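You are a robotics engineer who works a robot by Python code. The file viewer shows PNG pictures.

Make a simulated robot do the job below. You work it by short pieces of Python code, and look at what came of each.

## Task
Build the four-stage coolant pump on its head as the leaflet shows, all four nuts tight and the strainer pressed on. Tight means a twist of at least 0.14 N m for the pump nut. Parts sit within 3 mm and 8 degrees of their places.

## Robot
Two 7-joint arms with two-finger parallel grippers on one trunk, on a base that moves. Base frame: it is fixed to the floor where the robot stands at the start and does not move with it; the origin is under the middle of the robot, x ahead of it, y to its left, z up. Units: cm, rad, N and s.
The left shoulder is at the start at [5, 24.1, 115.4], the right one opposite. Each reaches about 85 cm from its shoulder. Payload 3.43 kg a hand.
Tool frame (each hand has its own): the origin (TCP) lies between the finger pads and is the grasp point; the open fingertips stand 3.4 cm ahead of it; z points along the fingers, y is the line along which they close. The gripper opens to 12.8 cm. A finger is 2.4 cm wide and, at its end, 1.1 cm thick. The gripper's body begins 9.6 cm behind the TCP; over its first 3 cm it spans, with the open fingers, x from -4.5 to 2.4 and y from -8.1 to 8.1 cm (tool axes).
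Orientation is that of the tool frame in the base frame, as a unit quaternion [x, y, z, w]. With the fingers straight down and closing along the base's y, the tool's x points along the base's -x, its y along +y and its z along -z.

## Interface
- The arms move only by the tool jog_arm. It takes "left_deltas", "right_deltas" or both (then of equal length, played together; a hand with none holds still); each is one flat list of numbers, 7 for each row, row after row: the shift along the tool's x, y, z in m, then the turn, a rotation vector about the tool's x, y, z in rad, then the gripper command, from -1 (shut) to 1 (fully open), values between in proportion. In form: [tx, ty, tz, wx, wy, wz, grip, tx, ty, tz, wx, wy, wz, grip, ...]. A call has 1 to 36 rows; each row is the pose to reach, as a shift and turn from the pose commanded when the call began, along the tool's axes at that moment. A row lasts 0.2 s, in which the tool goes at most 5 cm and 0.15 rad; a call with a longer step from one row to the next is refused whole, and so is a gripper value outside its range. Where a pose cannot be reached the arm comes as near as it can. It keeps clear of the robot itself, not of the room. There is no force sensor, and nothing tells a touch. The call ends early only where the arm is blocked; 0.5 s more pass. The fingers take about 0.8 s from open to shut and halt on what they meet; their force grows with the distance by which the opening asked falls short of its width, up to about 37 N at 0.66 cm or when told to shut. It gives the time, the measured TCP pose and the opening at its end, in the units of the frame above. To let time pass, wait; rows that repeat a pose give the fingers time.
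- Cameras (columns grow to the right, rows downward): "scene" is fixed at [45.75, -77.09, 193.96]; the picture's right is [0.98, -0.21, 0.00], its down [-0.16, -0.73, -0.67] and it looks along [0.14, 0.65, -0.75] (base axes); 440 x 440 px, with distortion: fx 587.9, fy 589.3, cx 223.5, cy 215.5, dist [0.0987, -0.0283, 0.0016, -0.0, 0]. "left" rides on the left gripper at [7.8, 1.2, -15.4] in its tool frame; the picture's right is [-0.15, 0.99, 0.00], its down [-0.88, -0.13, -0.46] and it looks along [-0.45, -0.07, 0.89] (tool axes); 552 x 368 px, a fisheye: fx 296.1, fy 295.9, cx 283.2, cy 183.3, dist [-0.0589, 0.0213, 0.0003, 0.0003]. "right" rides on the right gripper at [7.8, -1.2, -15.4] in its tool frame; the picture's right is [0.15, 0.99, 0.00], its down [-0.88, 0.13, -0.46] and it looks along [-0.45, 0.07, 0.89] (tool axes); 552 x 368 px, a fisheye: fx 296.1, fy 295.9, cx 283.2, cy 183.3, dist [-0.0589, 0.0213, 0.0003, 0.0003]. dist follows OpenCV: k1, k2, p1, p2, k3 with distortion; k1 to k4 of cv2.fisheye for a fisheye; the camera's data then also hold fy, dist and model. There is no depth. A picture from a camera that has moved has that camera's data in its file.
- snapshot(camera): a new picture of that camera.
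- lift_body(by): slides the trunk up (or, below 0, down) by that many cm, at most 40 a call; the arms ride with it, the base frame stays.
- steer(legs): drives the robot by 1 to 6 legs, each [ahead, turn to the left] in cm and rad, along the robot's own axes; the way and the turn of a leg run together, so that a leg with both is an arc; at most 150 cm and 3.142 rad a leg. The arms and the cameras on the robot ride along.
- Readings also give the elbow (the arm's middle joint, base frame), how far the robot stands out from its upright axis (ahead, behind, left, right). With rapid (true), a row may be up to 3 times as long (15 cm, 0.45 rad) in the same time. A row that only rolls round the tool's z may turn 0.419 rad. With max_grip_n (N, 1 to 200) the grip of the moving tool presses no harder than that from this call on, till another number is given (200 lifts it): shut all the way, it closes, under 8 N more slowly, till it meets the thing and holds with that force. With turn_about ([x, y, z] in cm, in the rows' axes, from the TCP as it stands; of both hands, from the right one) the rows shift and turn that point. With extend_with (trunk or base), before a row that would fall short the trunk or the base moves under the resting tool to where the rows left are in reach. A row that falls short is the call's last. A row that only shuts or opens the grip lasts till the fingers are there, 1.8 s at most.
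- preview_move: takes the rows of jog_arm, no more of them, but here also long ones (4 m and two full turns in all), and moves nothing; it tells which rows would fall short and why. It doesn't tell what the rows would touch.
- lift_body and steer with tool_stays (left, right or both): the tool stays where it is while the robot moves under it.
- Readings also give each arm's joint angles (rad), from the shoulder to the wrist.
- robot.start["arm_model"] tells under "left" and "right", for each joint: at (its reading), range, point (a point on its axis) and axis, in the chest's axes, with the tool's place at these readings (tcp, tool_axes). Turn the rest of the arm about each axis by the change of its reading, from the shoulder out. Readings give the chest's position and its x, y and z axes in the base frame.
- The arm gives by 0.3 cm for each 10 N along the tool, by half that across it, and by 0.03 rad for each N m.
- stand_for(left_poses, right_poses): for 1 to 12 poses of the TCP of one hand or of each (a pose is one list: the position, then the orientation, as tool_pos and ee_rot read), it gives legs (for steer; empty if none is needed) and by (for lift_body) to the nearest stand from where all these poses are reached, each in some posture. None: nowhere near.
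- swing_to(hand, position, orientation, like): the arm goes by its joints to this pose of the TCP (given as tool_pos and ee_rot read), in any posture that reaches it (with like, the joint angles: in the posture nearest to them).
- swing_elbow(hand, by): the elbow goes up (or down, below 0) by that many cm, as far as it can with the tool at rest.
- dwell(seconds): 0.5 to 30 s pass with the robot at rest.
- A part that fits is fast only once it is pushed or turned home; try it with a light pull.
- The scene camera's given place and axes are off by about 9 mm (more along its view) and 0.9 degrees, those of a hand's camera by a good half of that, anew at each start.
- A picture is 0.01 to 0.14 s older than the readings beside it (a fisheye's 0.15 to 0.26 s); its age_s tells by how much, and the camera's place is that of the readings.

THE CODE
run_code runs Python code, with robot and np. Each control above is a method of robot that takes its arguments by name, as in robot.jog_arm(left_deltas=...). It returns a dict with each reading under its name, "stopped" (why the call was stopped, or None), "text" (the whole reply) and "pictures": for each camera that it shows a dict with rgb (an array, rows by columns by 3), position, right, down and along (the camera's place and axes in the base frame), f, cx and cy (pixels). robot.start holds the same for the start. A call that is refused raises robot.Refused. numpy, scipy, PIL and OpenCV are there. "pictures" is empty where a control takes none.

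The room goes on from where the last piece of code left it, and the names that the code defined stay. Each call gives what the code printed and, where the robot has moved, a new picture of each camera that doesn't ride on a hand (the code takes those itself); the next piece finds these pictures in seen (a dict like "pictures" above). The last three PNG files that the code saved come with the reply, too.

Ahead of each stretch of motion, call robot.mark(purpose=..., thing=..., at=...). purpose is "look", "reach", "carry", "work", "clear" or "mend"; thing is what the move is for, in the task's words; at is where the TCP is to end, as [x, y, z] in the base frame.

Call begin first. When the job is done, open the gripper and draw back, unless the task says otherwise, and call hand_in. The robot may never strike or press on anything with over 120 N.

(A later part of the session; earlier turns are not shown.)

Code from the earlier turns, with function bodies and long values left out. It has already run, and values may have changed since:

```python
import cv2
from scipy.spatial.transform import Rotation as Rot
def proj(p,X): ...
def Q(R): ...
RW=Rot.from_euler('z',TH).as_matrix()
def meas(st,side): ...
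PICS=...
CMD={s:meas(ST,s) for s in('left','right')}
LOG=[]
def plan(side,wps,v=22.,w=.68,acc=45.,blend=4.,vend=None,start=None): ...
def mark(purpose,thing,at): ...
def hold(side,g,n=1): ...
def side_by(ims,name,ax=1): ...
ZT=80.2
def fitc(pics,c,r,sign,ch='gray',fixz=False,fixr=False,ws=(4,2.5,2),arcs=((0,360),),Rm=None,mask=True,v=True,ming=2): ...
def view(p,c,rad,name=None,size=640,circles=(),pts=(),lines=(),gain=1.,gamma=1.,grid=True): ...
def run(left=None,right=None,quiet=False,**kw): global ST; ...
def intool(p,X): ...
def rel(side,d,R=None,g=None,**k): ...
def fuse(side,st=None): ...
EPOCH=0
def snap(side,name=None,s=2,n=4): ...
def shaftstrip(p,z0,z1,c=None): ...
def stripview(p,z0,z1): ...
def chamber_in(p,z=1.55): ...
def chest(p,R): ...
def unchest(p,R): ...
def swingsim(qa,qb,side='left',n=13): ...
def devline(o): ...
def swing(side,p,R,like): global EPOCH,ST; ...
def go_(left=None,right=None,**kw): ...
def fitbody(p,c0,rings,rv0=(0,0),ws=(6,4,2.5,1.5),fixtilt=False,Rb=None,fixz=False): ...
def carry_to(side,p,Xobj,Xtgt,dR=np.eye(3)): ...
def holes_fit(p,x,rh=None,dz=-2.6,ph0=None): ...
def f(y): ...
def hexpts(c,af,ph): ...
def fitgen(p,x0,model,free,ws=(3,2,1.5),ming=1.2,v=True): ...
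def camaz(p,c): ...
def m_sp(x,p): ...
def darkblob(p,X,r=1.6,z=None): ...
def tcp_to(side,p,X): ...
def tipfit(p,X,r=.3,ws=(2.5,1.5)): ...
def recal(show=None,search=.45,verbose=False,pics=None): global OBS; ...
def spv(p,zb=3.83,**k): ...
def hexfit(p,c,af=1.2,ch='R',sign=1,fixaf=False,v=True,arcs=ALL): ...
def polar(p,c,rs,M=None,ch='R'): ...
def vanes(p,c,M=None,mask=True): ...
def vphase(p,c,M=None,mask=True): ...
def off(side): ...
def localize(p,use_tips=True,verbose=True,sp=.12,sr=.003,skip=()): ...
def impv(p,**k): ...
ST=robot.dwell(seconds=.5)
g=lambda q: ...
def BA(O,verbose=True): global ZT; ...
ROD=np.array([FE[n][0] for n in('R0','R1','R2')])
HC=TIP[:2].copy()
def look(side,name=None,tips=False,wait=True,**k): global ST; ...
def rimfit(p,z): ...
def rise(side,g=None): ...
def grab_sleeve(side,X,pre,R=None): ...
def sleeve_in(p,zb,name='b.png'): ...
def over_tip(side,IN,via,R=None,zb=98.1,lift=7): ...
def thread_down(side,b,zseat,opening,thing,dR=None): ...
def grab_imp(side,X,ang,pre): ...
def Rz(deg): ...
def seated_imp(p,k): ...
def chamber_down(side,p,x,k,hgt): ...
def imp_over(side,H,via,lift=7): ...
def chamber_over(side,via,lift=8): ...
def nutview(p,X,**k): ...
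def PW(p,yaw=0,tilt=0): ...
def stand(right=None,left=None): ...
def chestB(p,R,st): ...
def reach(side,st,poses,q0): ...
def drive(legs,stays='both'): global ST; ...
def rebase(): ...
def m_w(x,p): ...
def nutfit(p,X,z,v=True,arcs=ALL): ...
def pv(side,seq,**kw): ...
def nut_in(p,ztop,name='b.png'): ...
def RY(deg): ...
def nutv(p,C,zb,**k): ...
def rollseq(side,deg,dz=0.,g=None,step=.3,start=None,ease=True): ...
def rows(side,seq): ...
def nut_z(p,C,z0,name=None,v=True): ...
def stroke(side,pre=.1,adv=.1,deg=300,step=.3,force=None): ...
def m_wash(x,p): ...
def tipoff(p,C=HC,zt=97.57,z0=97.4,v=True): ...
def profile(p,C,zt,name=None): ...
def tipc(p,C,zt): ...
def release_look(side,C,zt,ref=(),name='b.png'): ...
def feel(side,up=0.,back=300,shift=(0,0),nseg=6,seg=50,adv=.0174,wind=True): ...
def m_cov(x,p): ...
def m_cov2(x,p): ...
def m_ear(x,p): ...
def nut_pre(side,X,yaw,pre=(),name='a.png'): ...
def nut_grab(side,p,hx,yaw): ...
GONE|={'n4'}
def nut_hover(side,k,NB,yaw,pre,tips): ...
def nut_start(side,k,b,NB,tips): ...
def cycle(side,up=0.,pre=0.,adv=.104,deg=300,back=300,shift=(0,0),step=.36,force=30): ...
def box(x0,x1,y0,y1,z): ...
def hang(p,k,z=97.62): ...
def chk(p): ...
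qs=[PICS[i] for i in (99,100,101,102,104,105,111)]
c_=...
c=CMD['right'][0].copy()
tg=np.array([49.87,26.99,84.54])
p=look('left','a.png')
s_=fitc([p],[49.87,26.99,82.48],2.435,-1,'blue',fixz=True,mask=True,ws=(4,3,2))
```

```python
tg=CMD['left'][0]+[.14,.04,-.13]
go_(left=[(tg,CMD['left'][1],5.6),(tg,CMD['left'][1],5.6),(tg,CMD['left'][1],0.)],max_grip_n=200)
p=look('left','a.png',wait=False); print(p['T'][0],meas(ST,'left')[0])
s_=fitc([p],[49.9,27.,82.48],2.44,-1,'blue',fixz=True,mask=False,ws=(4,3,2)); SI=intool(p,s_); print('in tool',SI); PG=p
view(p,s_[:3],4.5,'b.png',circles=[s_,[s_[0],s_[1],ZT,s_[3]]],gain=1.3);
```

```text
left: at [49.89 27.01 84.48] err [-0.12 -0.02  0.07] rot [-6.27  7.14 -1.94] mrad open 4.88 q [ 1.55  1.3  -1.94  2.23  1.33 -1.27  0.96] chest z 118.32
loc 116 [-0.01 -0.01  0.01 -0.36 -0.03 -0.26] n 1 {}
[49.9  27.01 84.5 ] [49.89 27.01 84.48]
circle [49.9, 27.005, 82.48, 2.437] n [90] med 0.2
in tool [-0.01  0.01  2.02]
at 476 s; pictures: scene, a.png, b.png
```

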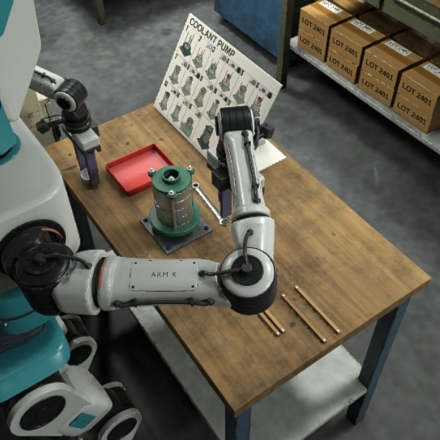

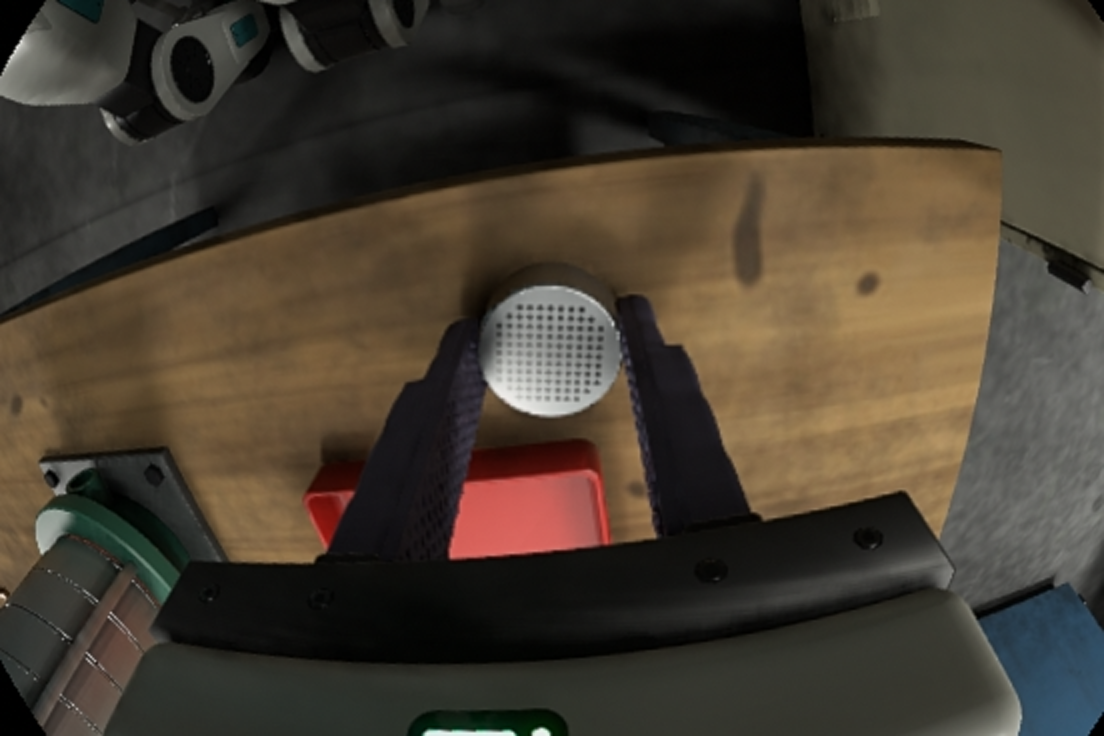

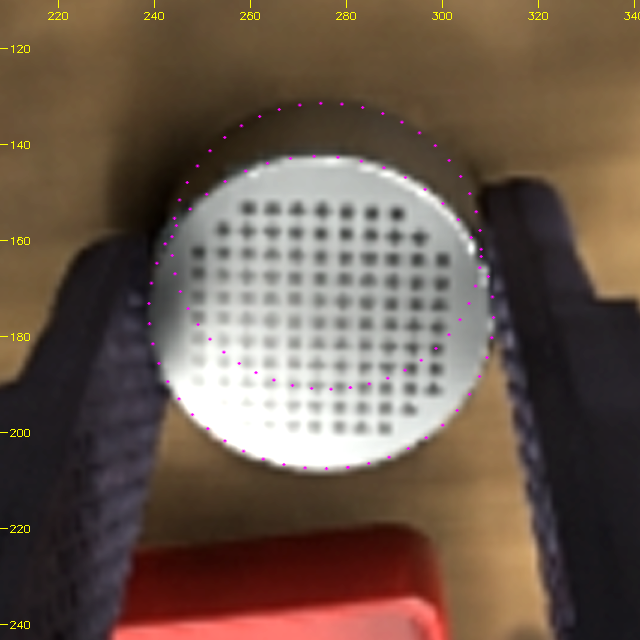

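```python
SP=np.array([59.83,-.89]); SB=intool(PG,[s_[0],s_[1],ZT]); print(SB)
c=CMD['left'][0].copy(); tg=np.array([*SP,99.6])-RY(0)@SB
mark('carry','the strainer',tg-[0,0,2.55])
go_(left=plan('left',[((c[0],c[1],92.),None,None,18),((53.5,16.,106.5),None,None),((tg[0],tg[1],106.5),None,None),(tg,None,None,6)],blend=4))
GONE.add('s')
p=look('left','a.png',tips=('R1','R2')); t,R=p['T']
s_=fitc([p],t+R@SI,2.437,-1,'blue',fixz=True,mask=False,ws=(3,2)); print('in tool',intool(p,s_),'bottom',t+R@SB,'meas',meas(ST,'left')[0])
b=t+R@SB
view(p,[*SP,99.],7,'b.png',size=800,circles=[s_,[*b,2.437],[*SP,98.5,2.2],[*SP,97.03,2.2],[59.8,-.88,97.03,4.56]]+[[*r,.3] for r in ROD],gain=1.3)
pr=look('right',wait=False,tips=False); view(pr,[*SP,99.],7,'c.png',size=700,circles=[[*b,2.437],s_,[*SP,98.5,2.2],[*SP,97.03,2.2]],gain=1.3);
```

```text
[-0.03  0.03  4.55]
left: at [ 59.7   -0.86 104.19] err [-0.1   0.06  0.04] rot [-3.27  3.23 -0.86] mrad open 4.88 q [ 1.91  0.31 -1.68  1.66  1.9  -1.54  1.32] chest z 118.16
loc 117 [-0.03 -0.01  0.04  0.39 -0.3  -0.11] n 10 {'R1': [-0.1, 0.1], 'R2': [0.0, -0.1]}
circle [59.674, -0.915, 102.23, 2.435] n [90] med 0.23
in tool [-0.02  0.    2.02] bottom [59.68 -0.9  99.7 ] meas [ 59.66  -0.89 104.2 ]
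loc 118 [-0.06  0.02 -0.04 -0.69  1.66 -0.65] n 6 {}
at 480 s; pictures: scene, a.png, b.png, c.png
```

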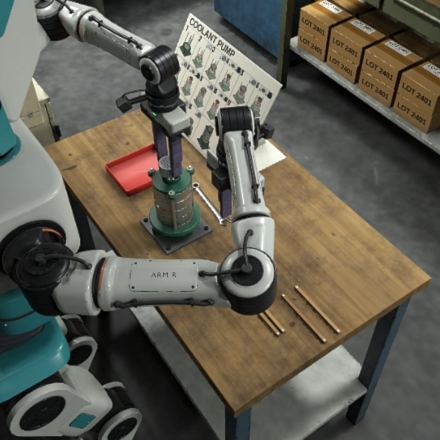

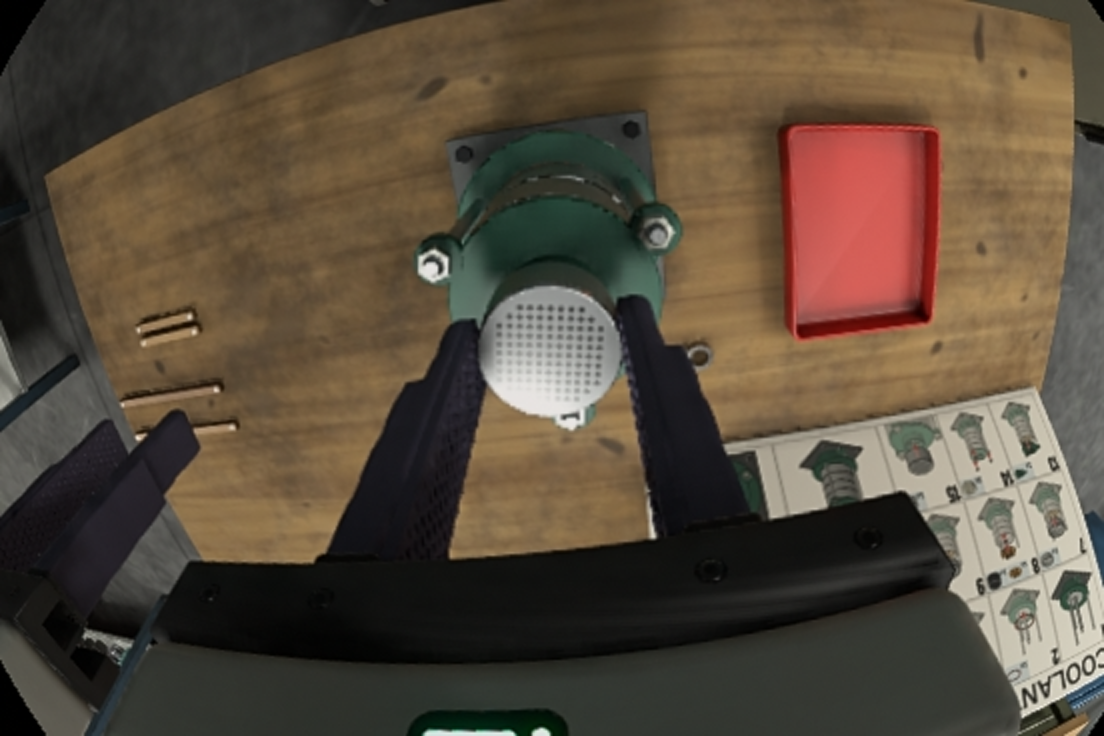

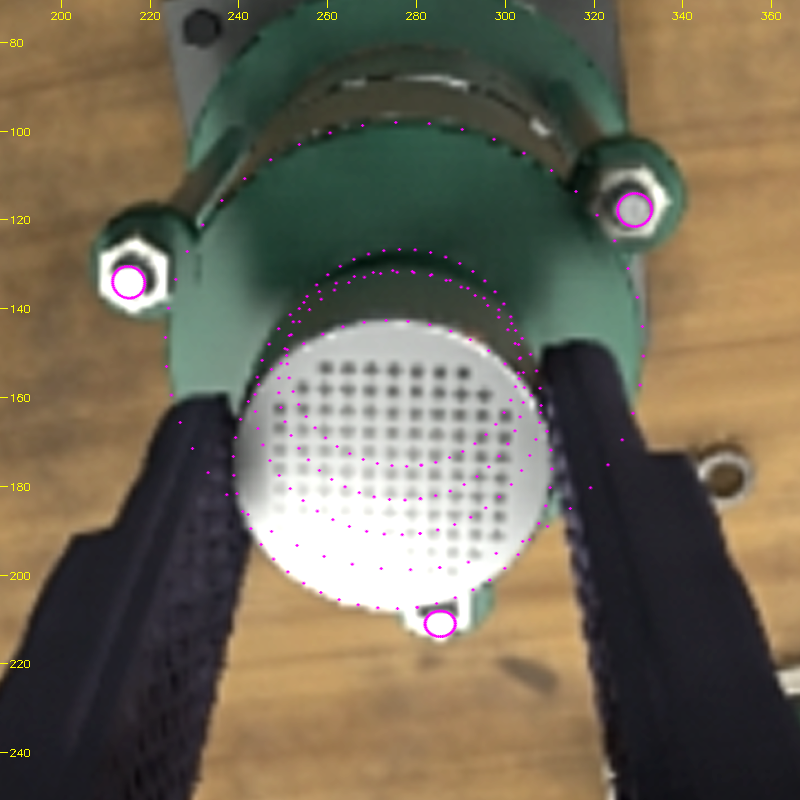

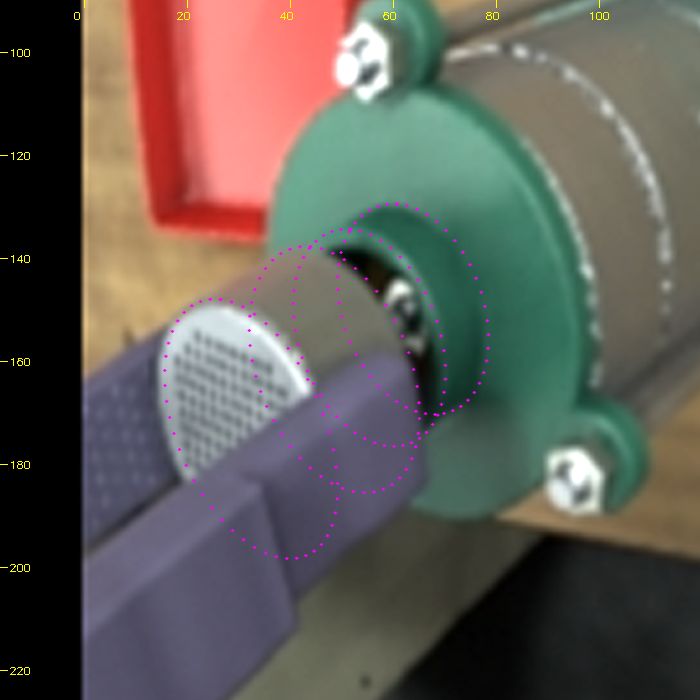

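```python
SP=np.array([59.84,-.89]); c=CMD['left'][0].copy(); d=np.r_[SP-b[:2],0]; C0=c+d; B0=b[2]
go_(left=plan('left',[(C0+[0,0,-.6],None,None,2.5),(C0+[0,0,97.8-B0],None,None,2)],blend=.2))
def sview(name=True):
    p=look('left','a.png',tips=('R1','R2')); t,R=p['T']
    s_=fitc([p],t+R@SI,2.437,-1,'blue',fixz=True,mask=False,ws=(3,2)); b=t+R@SB; print('in tool',intool(p,s_),'bottom',b,'meas',meas(ST,'left')[0],'cmd',CMD['left'][0],'open',ST['left_opening'])
    pr=look('right',wait=False,tips=False,verbose=False)
    s2=fitc([p,pr],s_[:3],2.437,-1,'blue',mask=False,ws=(3,2))
    side_by([view(p,[*SP,99.],6,size=600,circles=[s_,[*b,2.437],[*SP,97.03,2.2]],gain=1.3),view(pr,[*SP,98.5],6,size=600,gain=1.3),view(pr,[*SP,98.5],6,size=600,circles=[[*b,2.437],s_,[*SP,97.03,2.2]],gain=1.3)],'b.png')
    return p,pr,b
p,pr,b=sview()
```

```text
left: at [ 59.8   -0.89 102.37] err [-0.16  0.02  0.12] rot [-3.5   3.77 -2.28] mrad open 4.88 q [ 1.88  0.31 -1.7   1.68  1.86 -1.51  1.33] chest z 118.16
loc 119 [-0.04  0.02 -0.03 -0.62 -0.79  0.24] n 10 {'R1': [-0.0, -0.1], 'R2': [0.1, 0.0]}
circle [59.814, -0.881, 100.32, 2.438] n [90] med 0.21
in tool [-0.02  0.    2.02] bottom [59.82 -0.87 97.79] meas [ 59.81  -0.89 102.42] cmd [ 59.96  -0.91 102.25] open 4.88
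circle [59.775, -0.863, 100.422, 2.432] n [90, 45] med 0.21
at 482 s; pictures: scene, a.png, b.png
```

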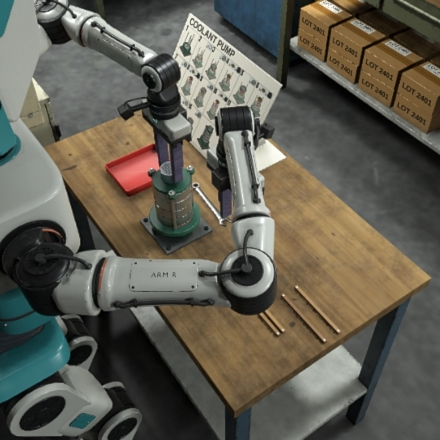

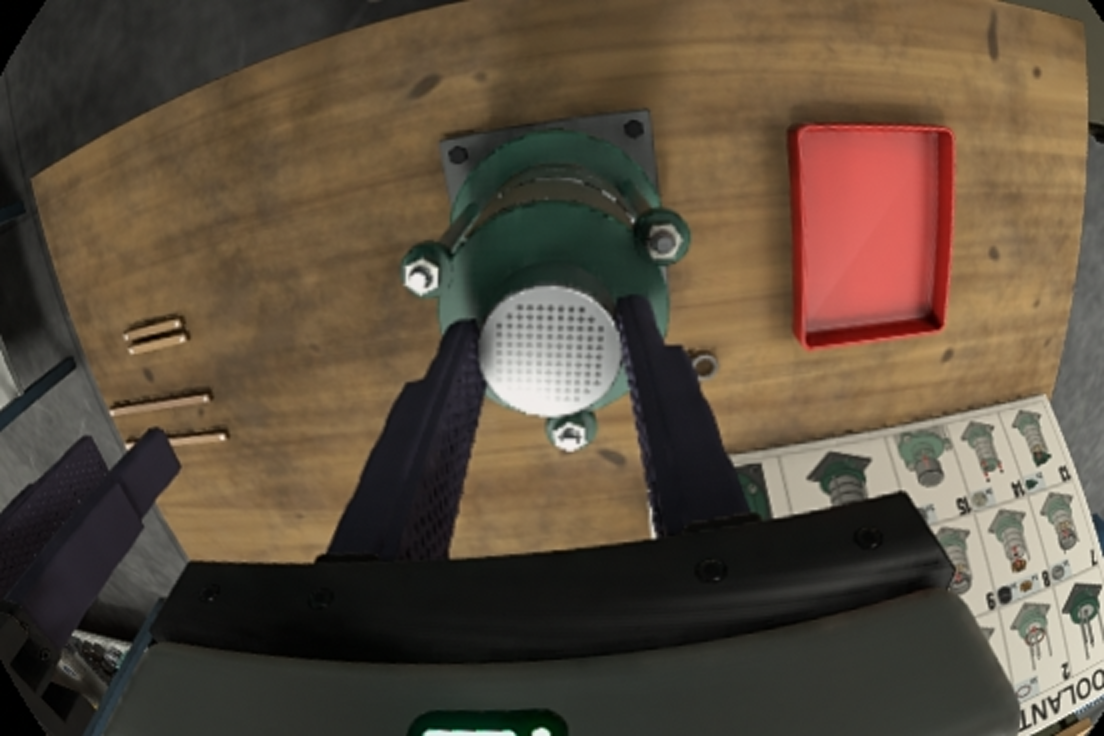

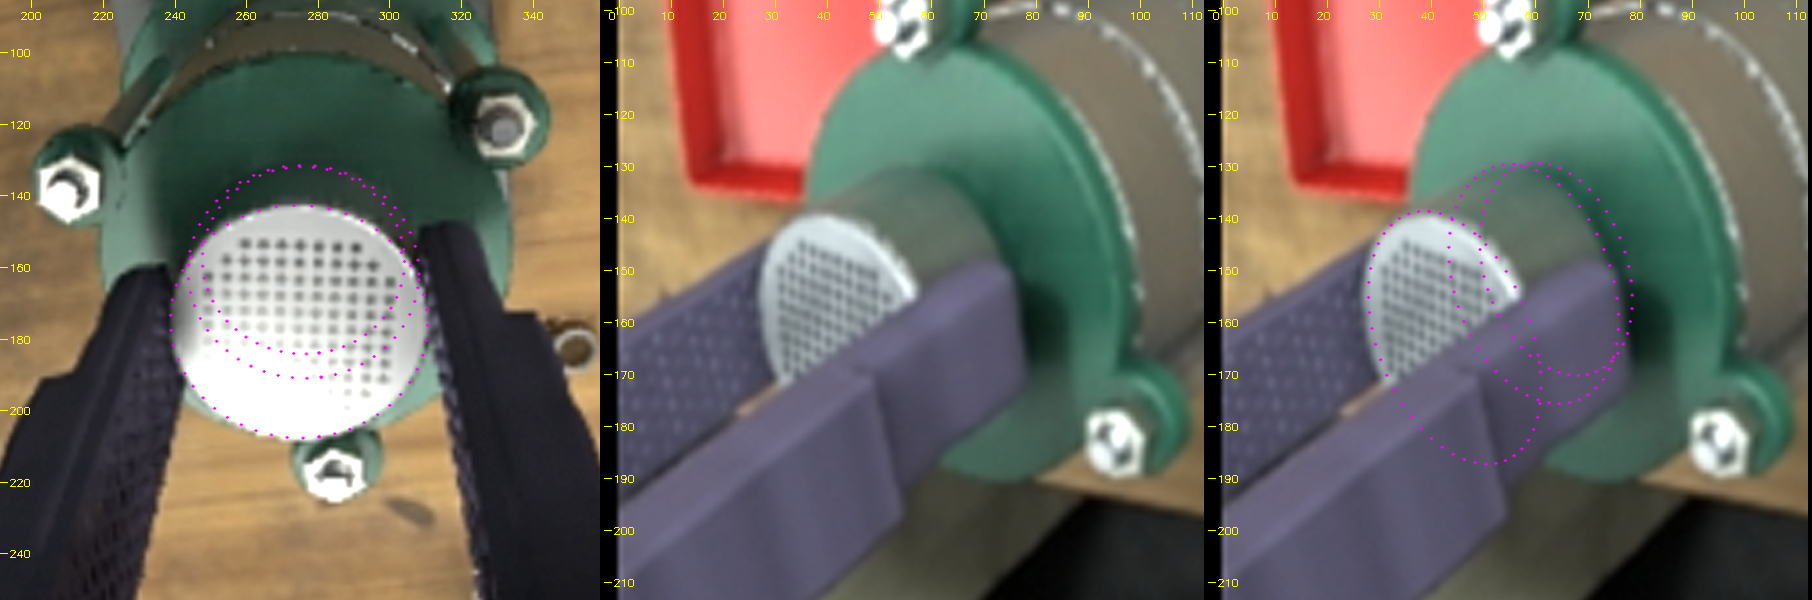

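```python
c=CMD['left'][0].copy(); mark('work','the strainer',c-[0,0,.8])
go_(left=plan('left',[(c-[0,0,1.45],None,None,1.5)]))
p,pr,b=sview()
```

```text
left: at [ 59.85  -0.88 101.58] err [-0.11  0.03  0.78] rot [-3.35  3.57 -1.17] mrad open 4.88 q [ 1.86  0.31 -1.7   1.68  1.85 -1.5   1.33] chest z 118.17
Traceback (most recent call last):
  File "code148", line 2, in <module>
    go_(left=plan('left',[(c-[0,0,1.45],None,None,1.5)]))
    ~~~^^^^^^^^^^^^^^^^^^^^^^^^^^^^^^^^^^^^^^^^^^^^^^^^^^
  File "code32", line 10, in go_
    if np.linalg.norm(meas(ST,s)[0]-CMD[s][0])>.6: raise RuntimeError('off pose '+s)
                                                   ^^^^^^^^^^^^^^^^^^^^^^^^^^^^^^^^^
RuntimeError: off pose left
at 483 s; pictures: scene
```

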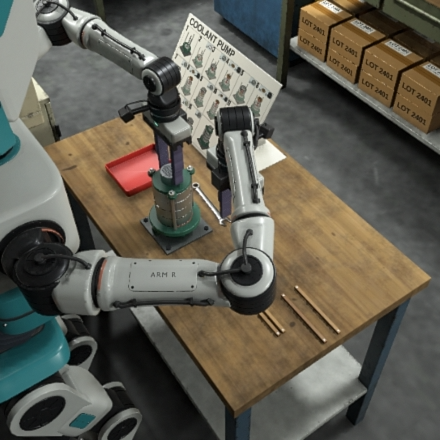

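```python
p,pr,b=sview(); print(ST['text'][:300])
```

```text
loc 121 [-0.02  0.04 -0.07 -0.28  0.23  0.24] n 10 {'R1': [-0.2, -0.1], 'R2': [0.2, 0.1]}
circle [59.858, -0.874, 99.561, 2.431] n [90] med 0.23
in tool [-0.01  0.    2.02] bottom [59.87 -0.86 97.03] meas [ 59.87  -0.91 101.64] cmd [ 59.96  -0.91 100.8 ] open 4.88
circle [59.837, -0.86, 99.623, 2.431] n [90, 47] med 0.29
t: 483.4
left_tool_pos: [55.54, 22.42, 101.62]
left_ee_rot: [-0.197, 0.98, -0.002, -0.001]
left_opening: 4.88
left_joint angles: [1.864, 0.314, -1.7, 1.677, 1.848, -1.503, 1.332]
left_elbow: [36.37, 45.57, 126.74]
right_tool_pos: [65.81, 2.9, 103.3]
right_ee_rot: [0.981, 0.195, 0.003, -0.002]
right_
at 483 s; pictures: scene, a.png, b.png
```

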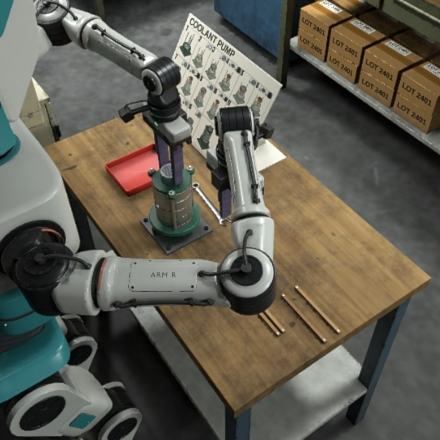

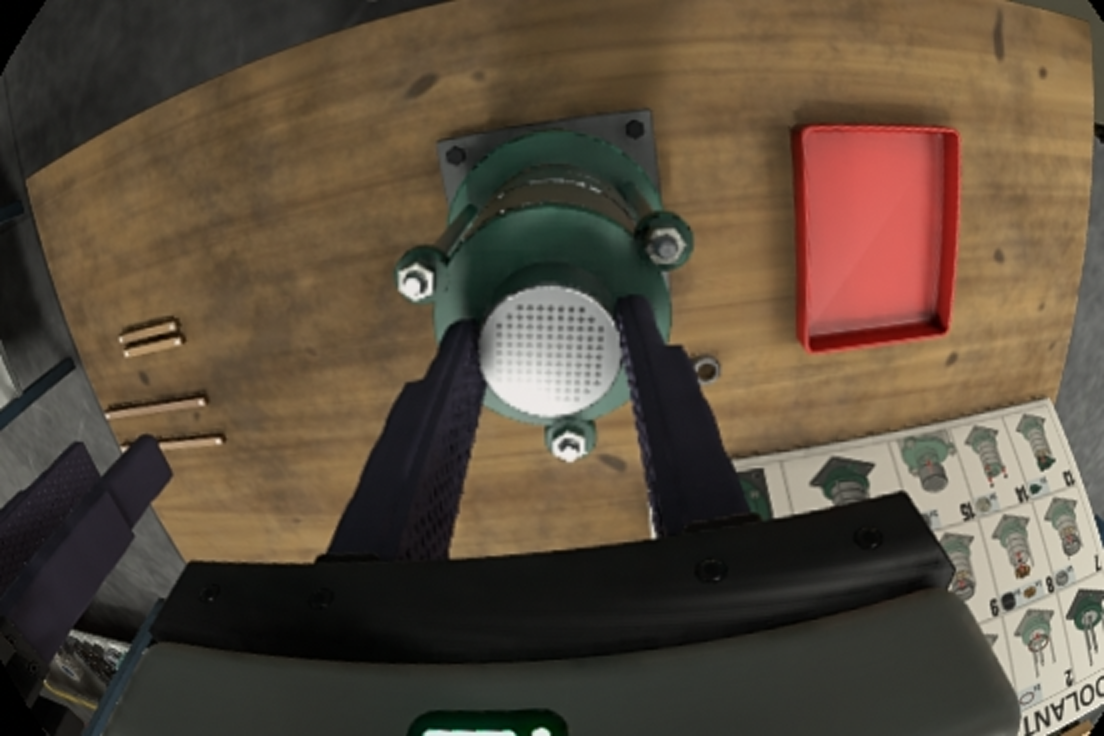

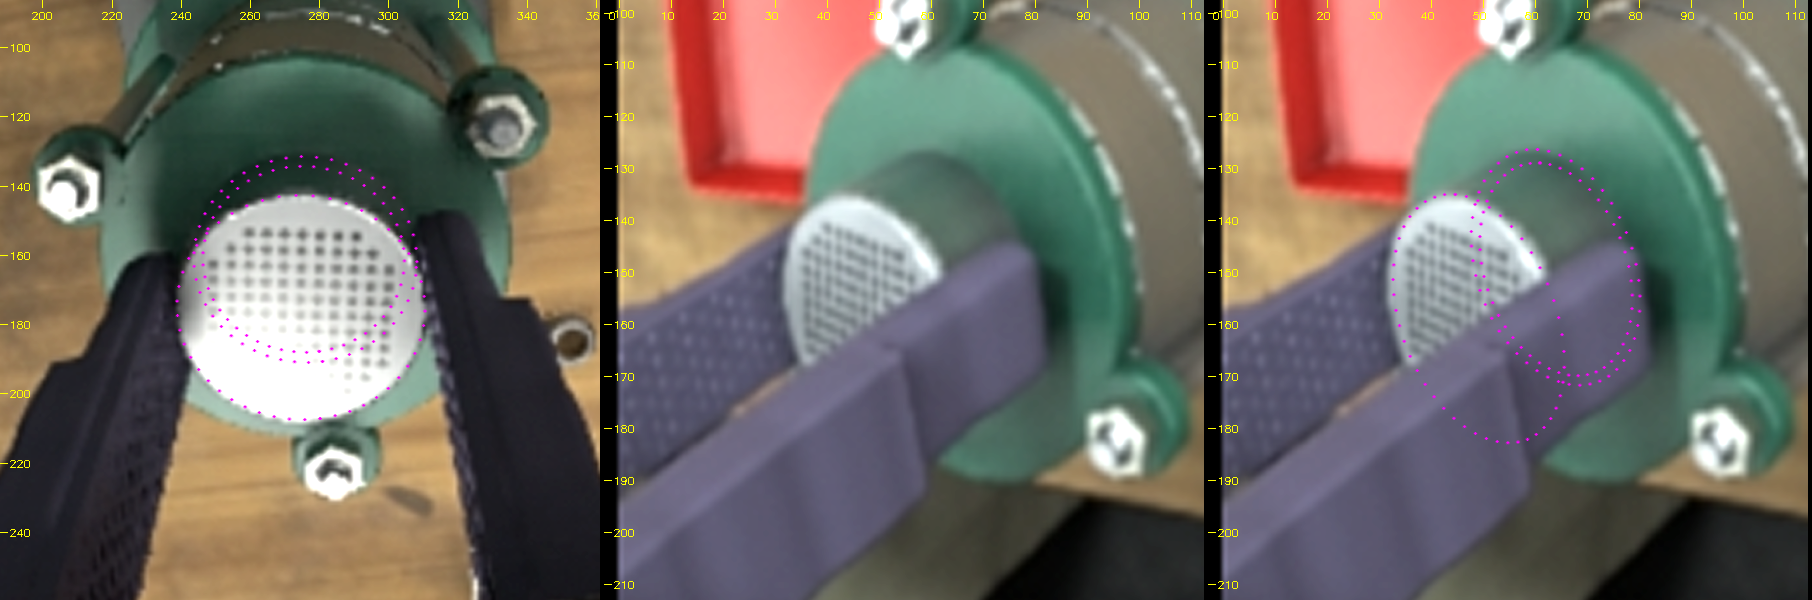

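```python
def stop_z(pr,ref=None):
    x=fitc([pr],[59.84,-.87,99.6],2.435,-1,'blue',fixr=True,mask=False,ws=(3,2),v=False,fixz=True); return x
def shift(pa,pb,box=(138,168,36,58)):
    A=pa['rgb'].astype(np.float32).mean(2); B=pb['rgb'].astype(np.float32).mean(2); y0,y1,x0,x1=box
    m=np.zeros(A.shape,np.uint8); m[130:150,30:56]=1
    W=np.eye(2,3,dtype=np.float32); cv2.findTransformECC(A[128:150,28:56].copy(),B[128:150,28:56].copy(),W,cv2.MOTION_TRANSLATION,(3,100,1e-6),None,3); return W[:,2]
PR0=pr; c=CMD['left'][0].copy()
print('px per cm up',proj(pr,[*SP,100.6])[0]-proj(pr,[*SP,99.6])[0])
run(plan('left',[((c[0],c[1],101.72),None,None,2.)]),None)
p,pr,b=sview(); print('shift px',shift(PR0,pr))
```

```text
px per cm up [-6.31  4.3 ]
left: at [ 59.91  -0.82 101.64] err [-0.05  0.09 -0.08] rot [-5.13  3.62 -0.59] mrad open 4.88 q [ 1.88  0.32 -1.71  1.68  1.86 -1.49  1.33] chest z 118.21
loc 123 [-0.03  0.01 -0.17  0.2  -0.55  0.33] n 10 {'R1': [-0.4, -0.1], 'R2': [0.2, 0.1]}
circle [59.855, -0.872, 99.592, 2.429] n [90] med 0.28
in tool [-0.01 -0.    2.02] bottom [59.87 -0.86 97.06] meas [ 59.89  -0.85 101.64] cmd [ 59.96  -0.91 101.72] open 4.88
circle [59.837, -0.856, 99.652, 2.431] n [90, 46] med 0.24
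shift px [0.15 0.8 ]
at 485 s; pictures: scene, a.png, b.png
```

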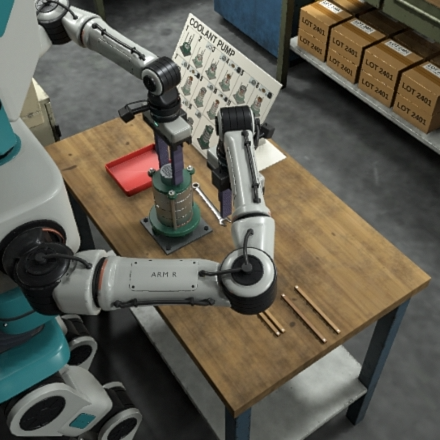

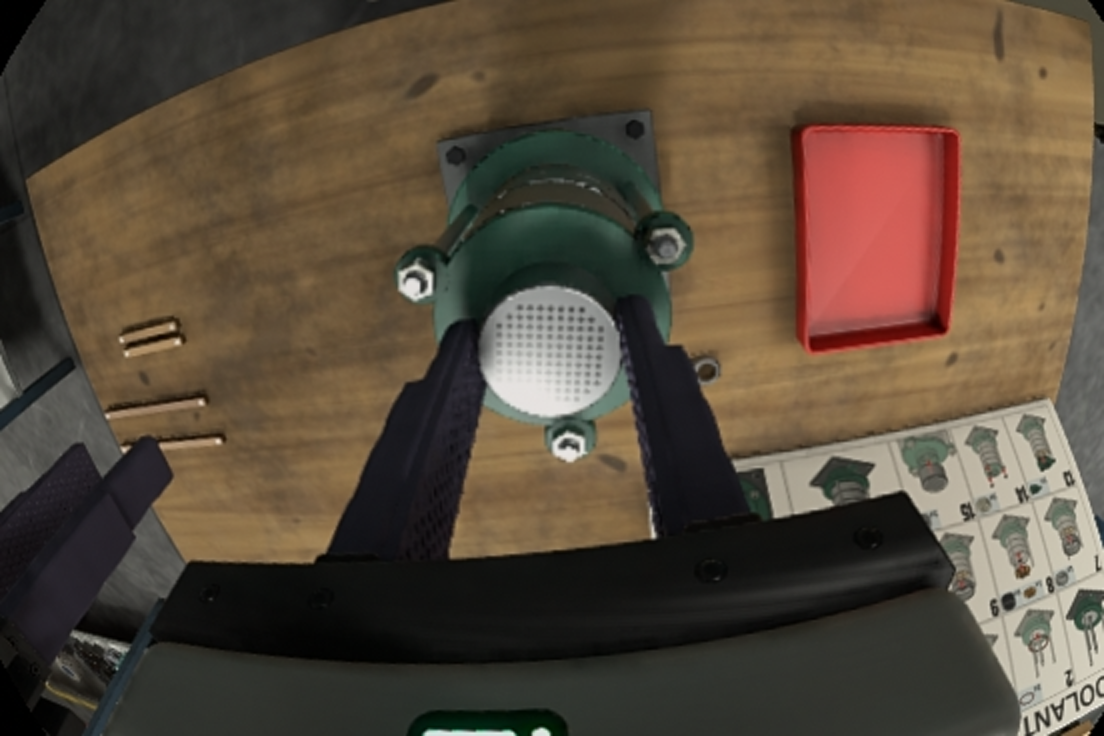

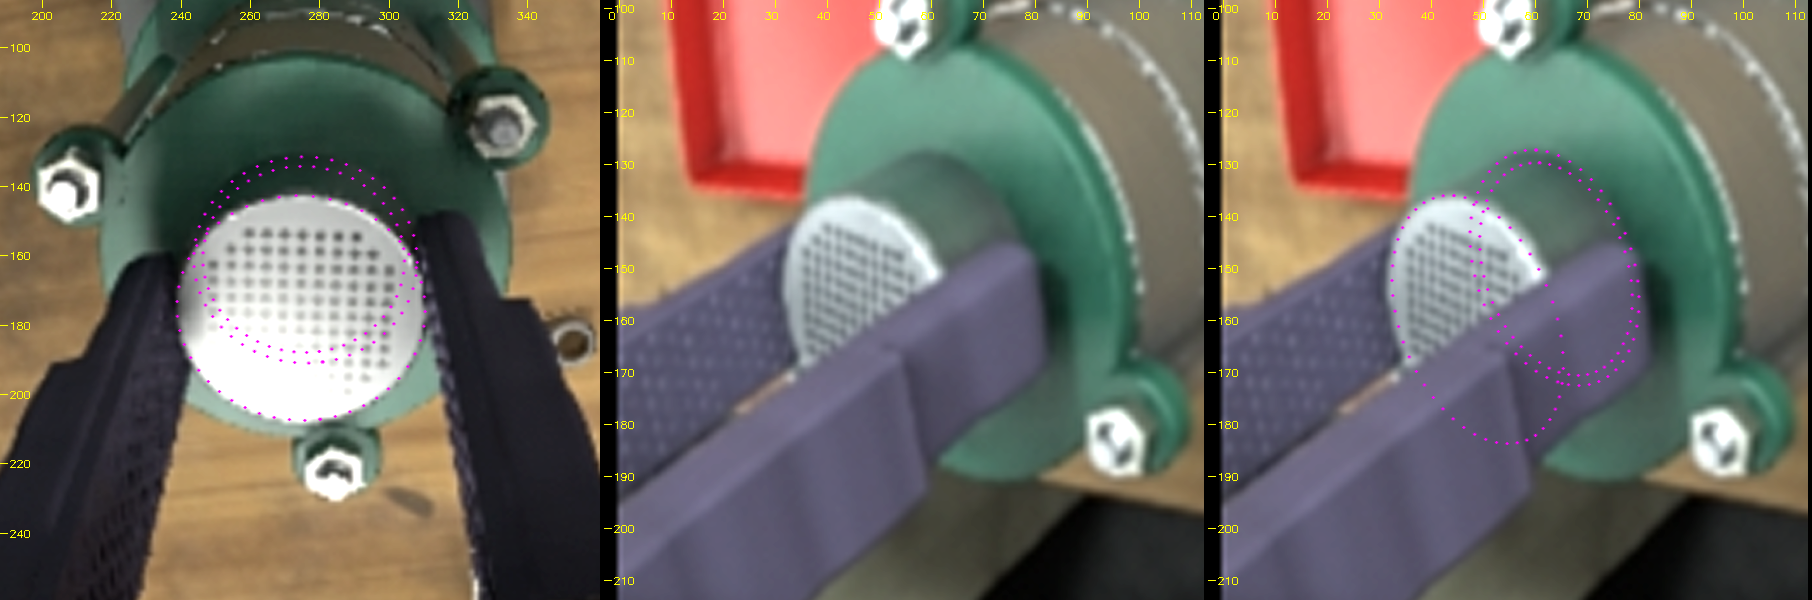

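```python
def sh(pa,pb,y0,y1,x0,x1):
    A=pa['rgb'].astype(np.float32).mean(2); B=pb['rgb'].astype(np.float32).mean(2)
    W=np.eye(2,3,dtype=np.float32); cv2.findTransformECC(A[y0:y1,x0:x1].copy(),B[y0:y1,x0:x1].copy(),W,cv2.MOTION_TRANSLATION,(3,100,1e-6),None,3); return W[:,2]
print('right: strainer',sh(PR0,pr,130,152,28,58),'R0 nut',sh(PR0,pr,92,114,45,72),'R2 nut',sh(PR0,pr,172,196,86,110))
for i in (117,119,121,123):
    q=PICS[i]; q2=q
    print(i,[sh(PICS[121],q,*bx) for bx in ((128,152,196,220),(110,134,320,344))] if i>119 else '', np.linalg.norm(proj(q,ROD[1])[0]-proj(q,ROD[2])[0]),q['T'][0][2])
```

```text
right: strainer [0.14 0.89] R0 nut [-0.08  0.99] R2 nut [-0.13  0.58]
117  115.14152763253114 104.24616227234021
119  124.8508607616947 102.33638333067213
121 [array([-0., -0.], dtype=float32), array([0., 0.], dtype=float32)] 129.13768805709464 101.57754883377798
123 [array([ 0.03, -0.07], dtype=float32), array([-0.03,  0.03], dtype=float32)] 128.93415610833657 101.60904000430428
at 485 s; pictures: none, as the robot has not moved
```

```python
c=CMD['left'][0].copy()
run([((c+[0,0,.15]),CMD['left'][1],0.)],None)
p,pr,b=sview(); print([sh(PICS[121],p,*bx) for bx in ((128,152,196,220),(110,134,320,344))])
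print('right: strainer',sh(PR0,pr,130,152,28,58),'R0 nut',sh(PR0,pr,92,114,45,72),'R2 nut',sh(PR0,pr,172,196,86,110))
```

```text
left: at [ 59.74  -0.99 101.99] err [-0.22 -0.08  0.12] rot [-2.15  1.71 -1.69] mrad open 4.88 q [ 1.88  0.31 -1.71  1.68  1.86 -1.5   1.33] chest z 118.11
loc 125 [ 0.02  0.03 -0.   -0.41 -1.43  0.16] n 10 {'k2': [-0.1, 1.8], 'R1': [-0.0, 0.1], 'R2': [0.0, -0.2]}
circle [59.833, -0.913, 99.998, 2.434] n [90] med 0.21
in tool [-0.01 -0.    2.02] bottom [59.85 -0.89 97.47] meas [ 59.73  -0.99 102.01] cmd [ 59.96  -0.91 101.87] open 4.88
circle [59.793, -0.898, 100.095, 2.425] n [90, 47] med 0.2
[array([ 1.81, -1.6 ], dtype=float32), array([-0.4 , -1.05], dtype=float32)]
right: strainer [-2.52  2.61] R0 nut [-0.09  0.63] R2 nut [-0.11  0.39]
at 486 s; pictures: scene, a.png, b.png
```

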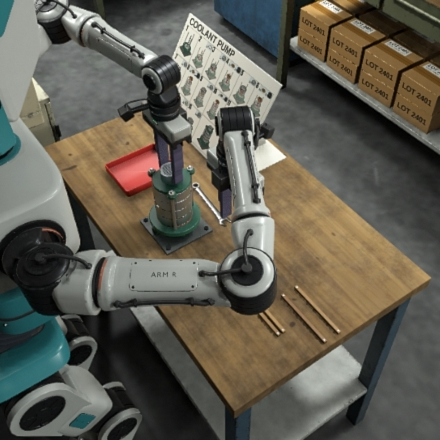

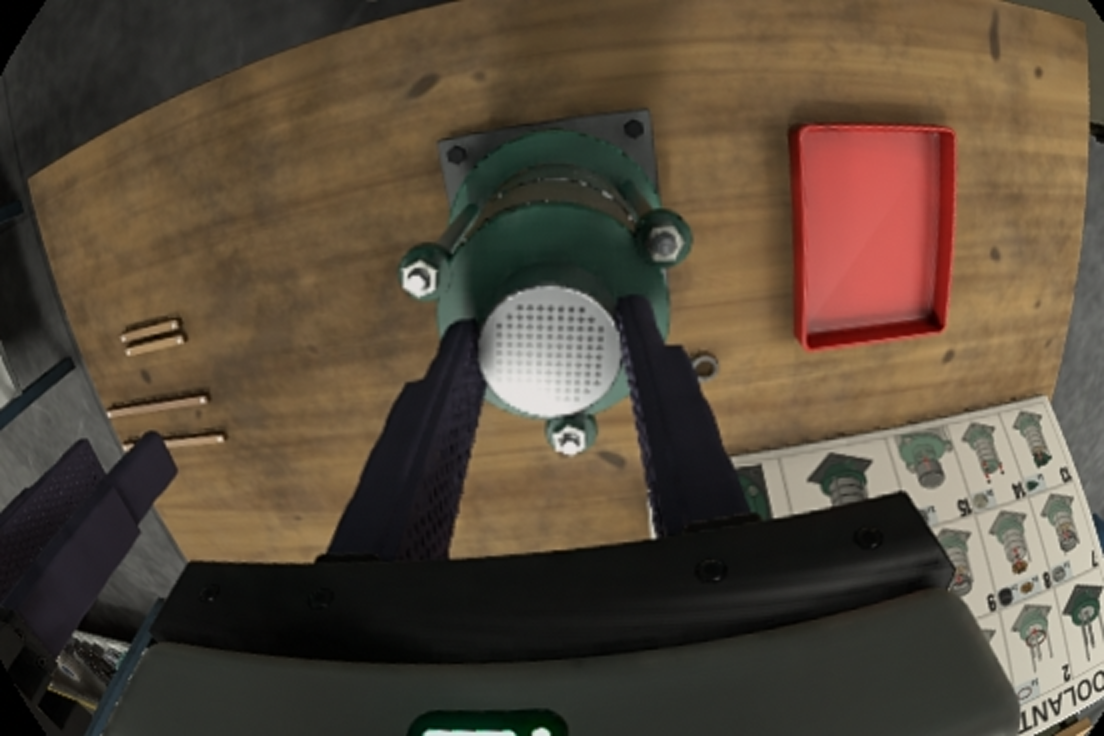

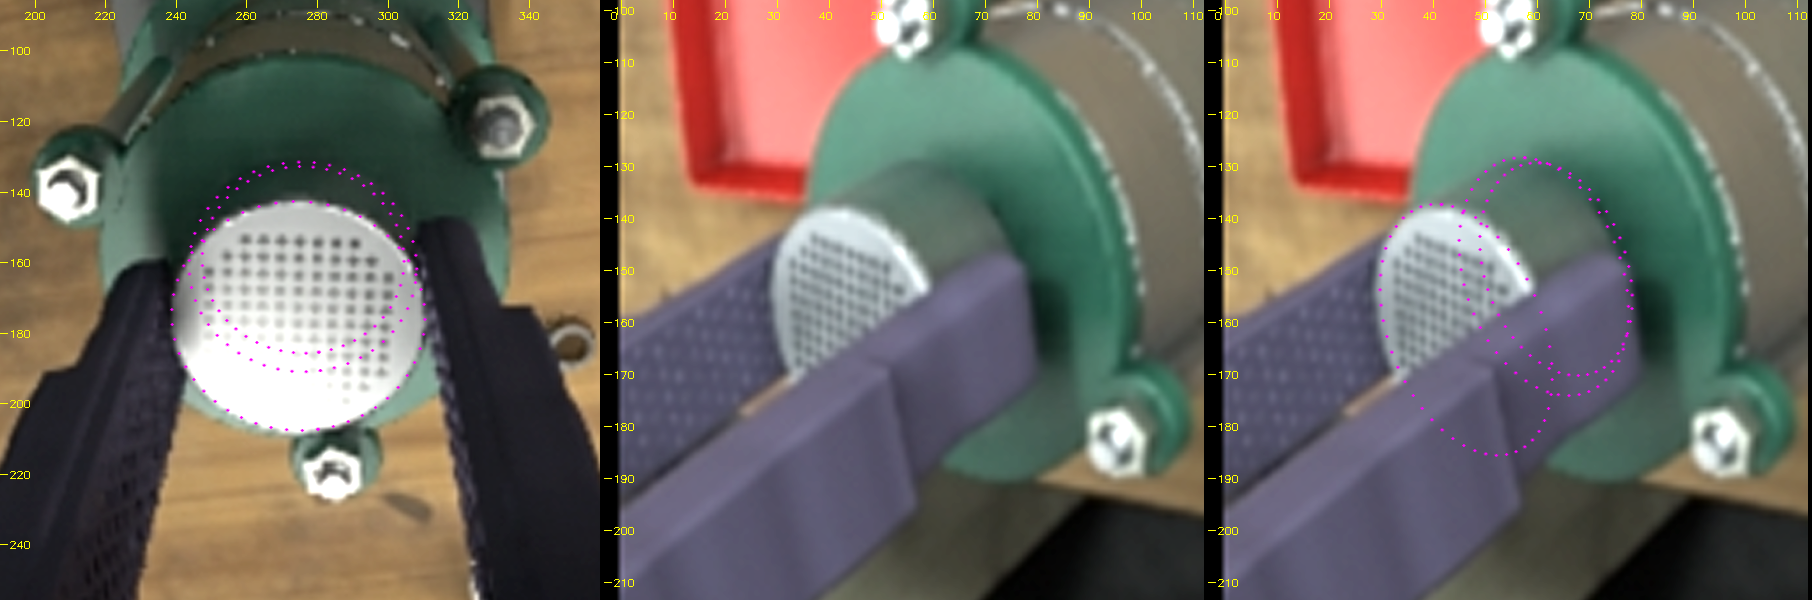

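```python
c=CMD['left'][0].copy(); mark('mend','the strainer',(*SP,101.6))
run(plan('left',[((c[0],c[1],100.58),None,None,1.6)]),None)
p1,pr1,b=sview(); print('vs first press',[sh(PICS[121],p1,*bx) for bx in ((128,152,196,220),(110,134,320,344))])
run(plan('left',[((c[0],c[1],101.63),None,None,2.)]),None)
p,pr,b=sview(); print('under light pull',[sh(p1,p,*bx) for bx in ((128,152,196,220),(110,134,320,344))])
print('right: strainer',sh(PR0,pr,130,152,28,58),'R0 nut',sh(PR0,pr,92,114,45,72),'R2 nut',sh(PR0,pr,172,196,86,110))
```

```text
left: at [ 59.92  -0.94 101.51] err [-0.04 -0.03  0.93] rot [-5.78  3.17 -1.57] mrad open 4.88 q [ 1.87  0.31 -1.71  1.68  1.85 -1.49  1.33] chest z 118.18
loc 127 [-0.06  0.04  0.02 -0.87  1.26 -0.58] n 10 {'R1': [0.1, 0.3], 'R2': [-0.1, -0.2]}
circle [59.88, -0.894, 99.548, 2.429] n [90] med 0.27
in tool [-0.01 -0.    2.02] bottom [59.89 -0.88 97.02] meas [ 59.93  -0.92 101.54] cmd [ 59.96  -0.91 100.58] open 4.88
circle [59.844, -0.88, 99.634, 2.422] n [90, 45] med 0.23
vs first press [array([0.33, 0.13], dtype=float32), array([0.38, 0.02], dtype=float32)]
left: at [ 59.88  -0.89 101.77] err [-0.08  0.02  0.14] rot [-3.44  2.84 -2.15] mrad open 4.88 q [ 1.87  0.31 -1.71  1.68  1.86 -1.5   1.33] chest z 118.14
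loc 129 [-0.03 -0.01 -0.07 -0.38 -0.04 -1.02] n 10 {'R1': [-0.8, 0.2], 'R2': [0.1, -0.2]}
circle [59.862, -0.916, 99.742, 2.43] n [90] med 0.22
in tool [-0.01 -0.    2.02] bottom [59.87 -0.9  97.21] meas [ 59.91  -0.89 101.79] cmd [ 59.96  -0.91 101.63] open 4.88
circle [59.818, -0.893, 99.856, 2.422] n [90, 46] med 0.23
under light pull [array([ 0.69, -0.88], dtype=float32), array([-0.18, -0.37], dtype=float32)]
right: strainer [-0.71  1.34] R0 nut [-0.01  0.57] R2 nut [-0.04  0.35]
at 489 s; pictures: scene, a.png, b.png
```

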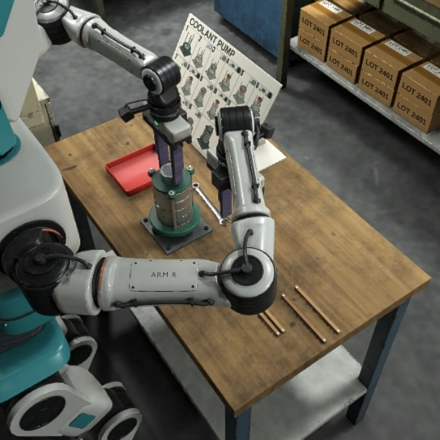

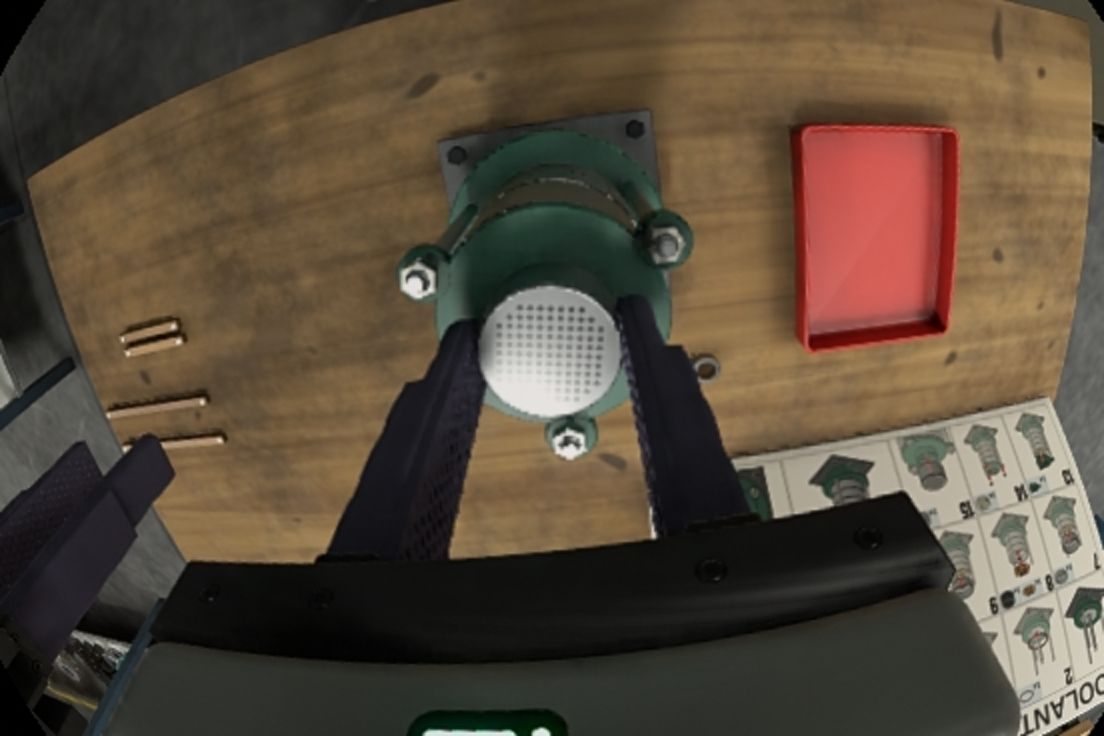

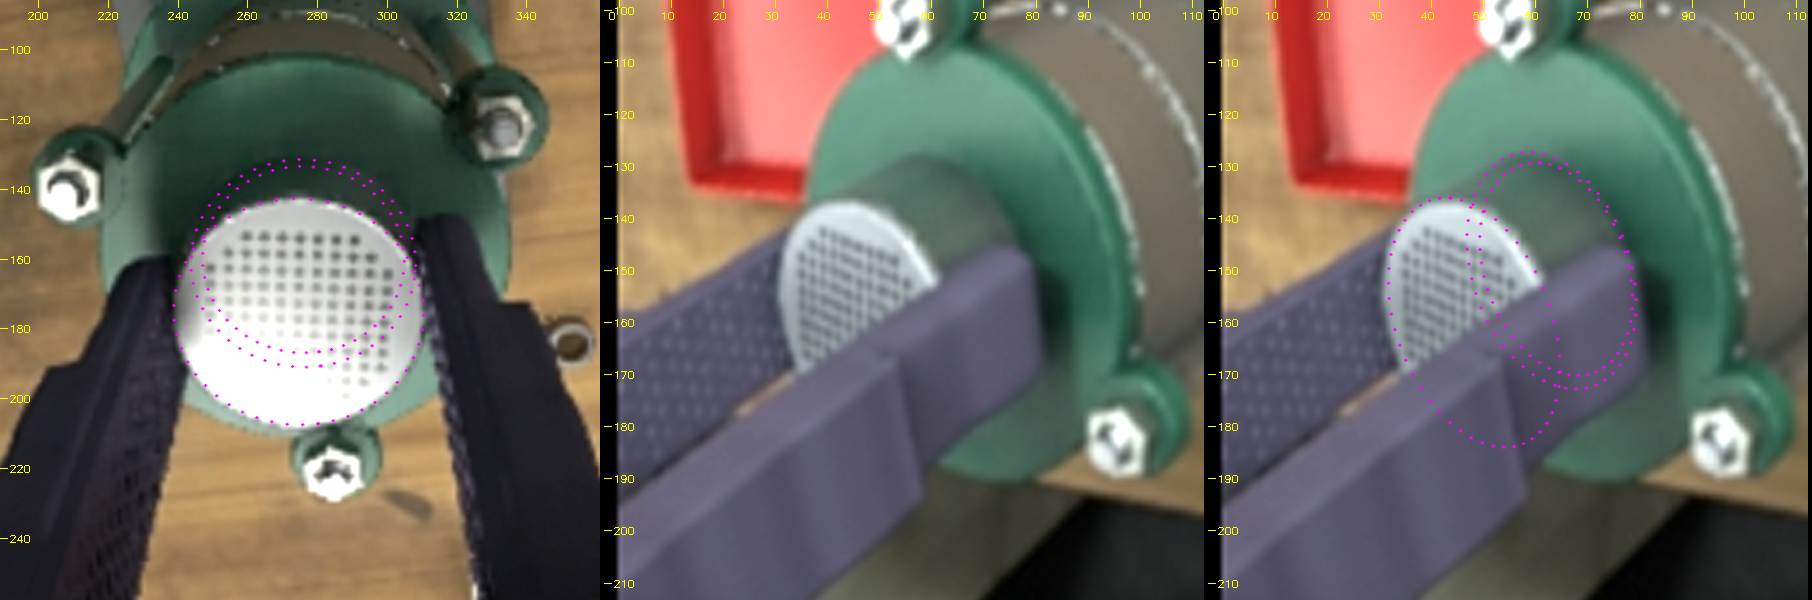

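```python
for i,n in ((118,'hover'),(120,'started'),(122,'press23'),(124,'pull1'),(126,'pull2'),(128,'press31'),(130,'pull3')):
    q=PICS[i]; L=PICS[i-1]
    print(i,n,'R0',sh(PR0,q,92,114,45,72),'R2',sh(PR0,q,172,196,86,110),'far',sh(PR0,q,20,80,60,200),'| left T',L['T'][0],'rot',Rot.from_matrix(L['T'][1]@RY(0).T).as_rotvec()*1000)
E=[(c[0][2],(meas(s,sd)[0]-c[0]).round(2).tolist()) for sd,c,s in LOG if sd=='left']
for e in E[-40:]: print(round(e[0],2),e[1])
```

```text
118 hover R0 [-0.22  0.59] R2 [-0.29  0.39] far [-0.17  0.34] | left T [ 59.66  -0.91 104.25] rot [-3.54  2.7  -1.91]
120 started R0 [-0.18  0.59] R2 [-0.29  0.43] far [-0.18  0.32] | left T [ 59.8   -0.88 102.34] rot [-4.12  1.93 -2.04]
122 press23 R0 [ 0. -0.] R2 [-0. -0.] far [ 0. -0.] | left T [ 59.85  -0.87 101.58] rot [-4.55  2.46 -1.23]
124 pull1 R0 [-0.08  0.99] R2 [-0.13  0.58] far [-0.16  0.49] | left T [ 59.85  -0.86 101.61] rot [-4.68  3.08 -1.22]
126 pull2 R0 [-0.09  0.63] R2 [-0.11  0.39] far [-0.07  0.31] | left T [ 59.82  -0.91 102.02] rot [-1.67  0.59 -1.94]
128 press31 R0 [ 0.03 -0.35] R2 [-0.22 -0.37] far [-0.01 -0.15] | left T [ 59.88  -0.88 101.56] rot [-5.73  3.68 -2.21]
130 pull3 R0 [-0.01  0.57] R2 [-0.04  0.35] far [-0.03  0.4 ] | left T [ 59.85  -0.9  101.76] rot [-4.04  2.69 -2.22]
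84.54 [-0.11, 0.01, 0.16]
84.41 [-0.12, -0.02, 0.07]
104.15 [-0.1, 0.06, 0.04]
102.25 [-0.16, 0.02, 0.12]
100.8 [-0.11, 0.03, 0.78]
101.72 [-0.05, 0.09, -0.08]
101.87 [-0.22, -0.08, 0.12]
100.58 [-0.04, -0.03, 0.93]
101.63 [-0.08, 0.02, 0.14]
at 489 s; pictures: none, as the robot has not moved
```

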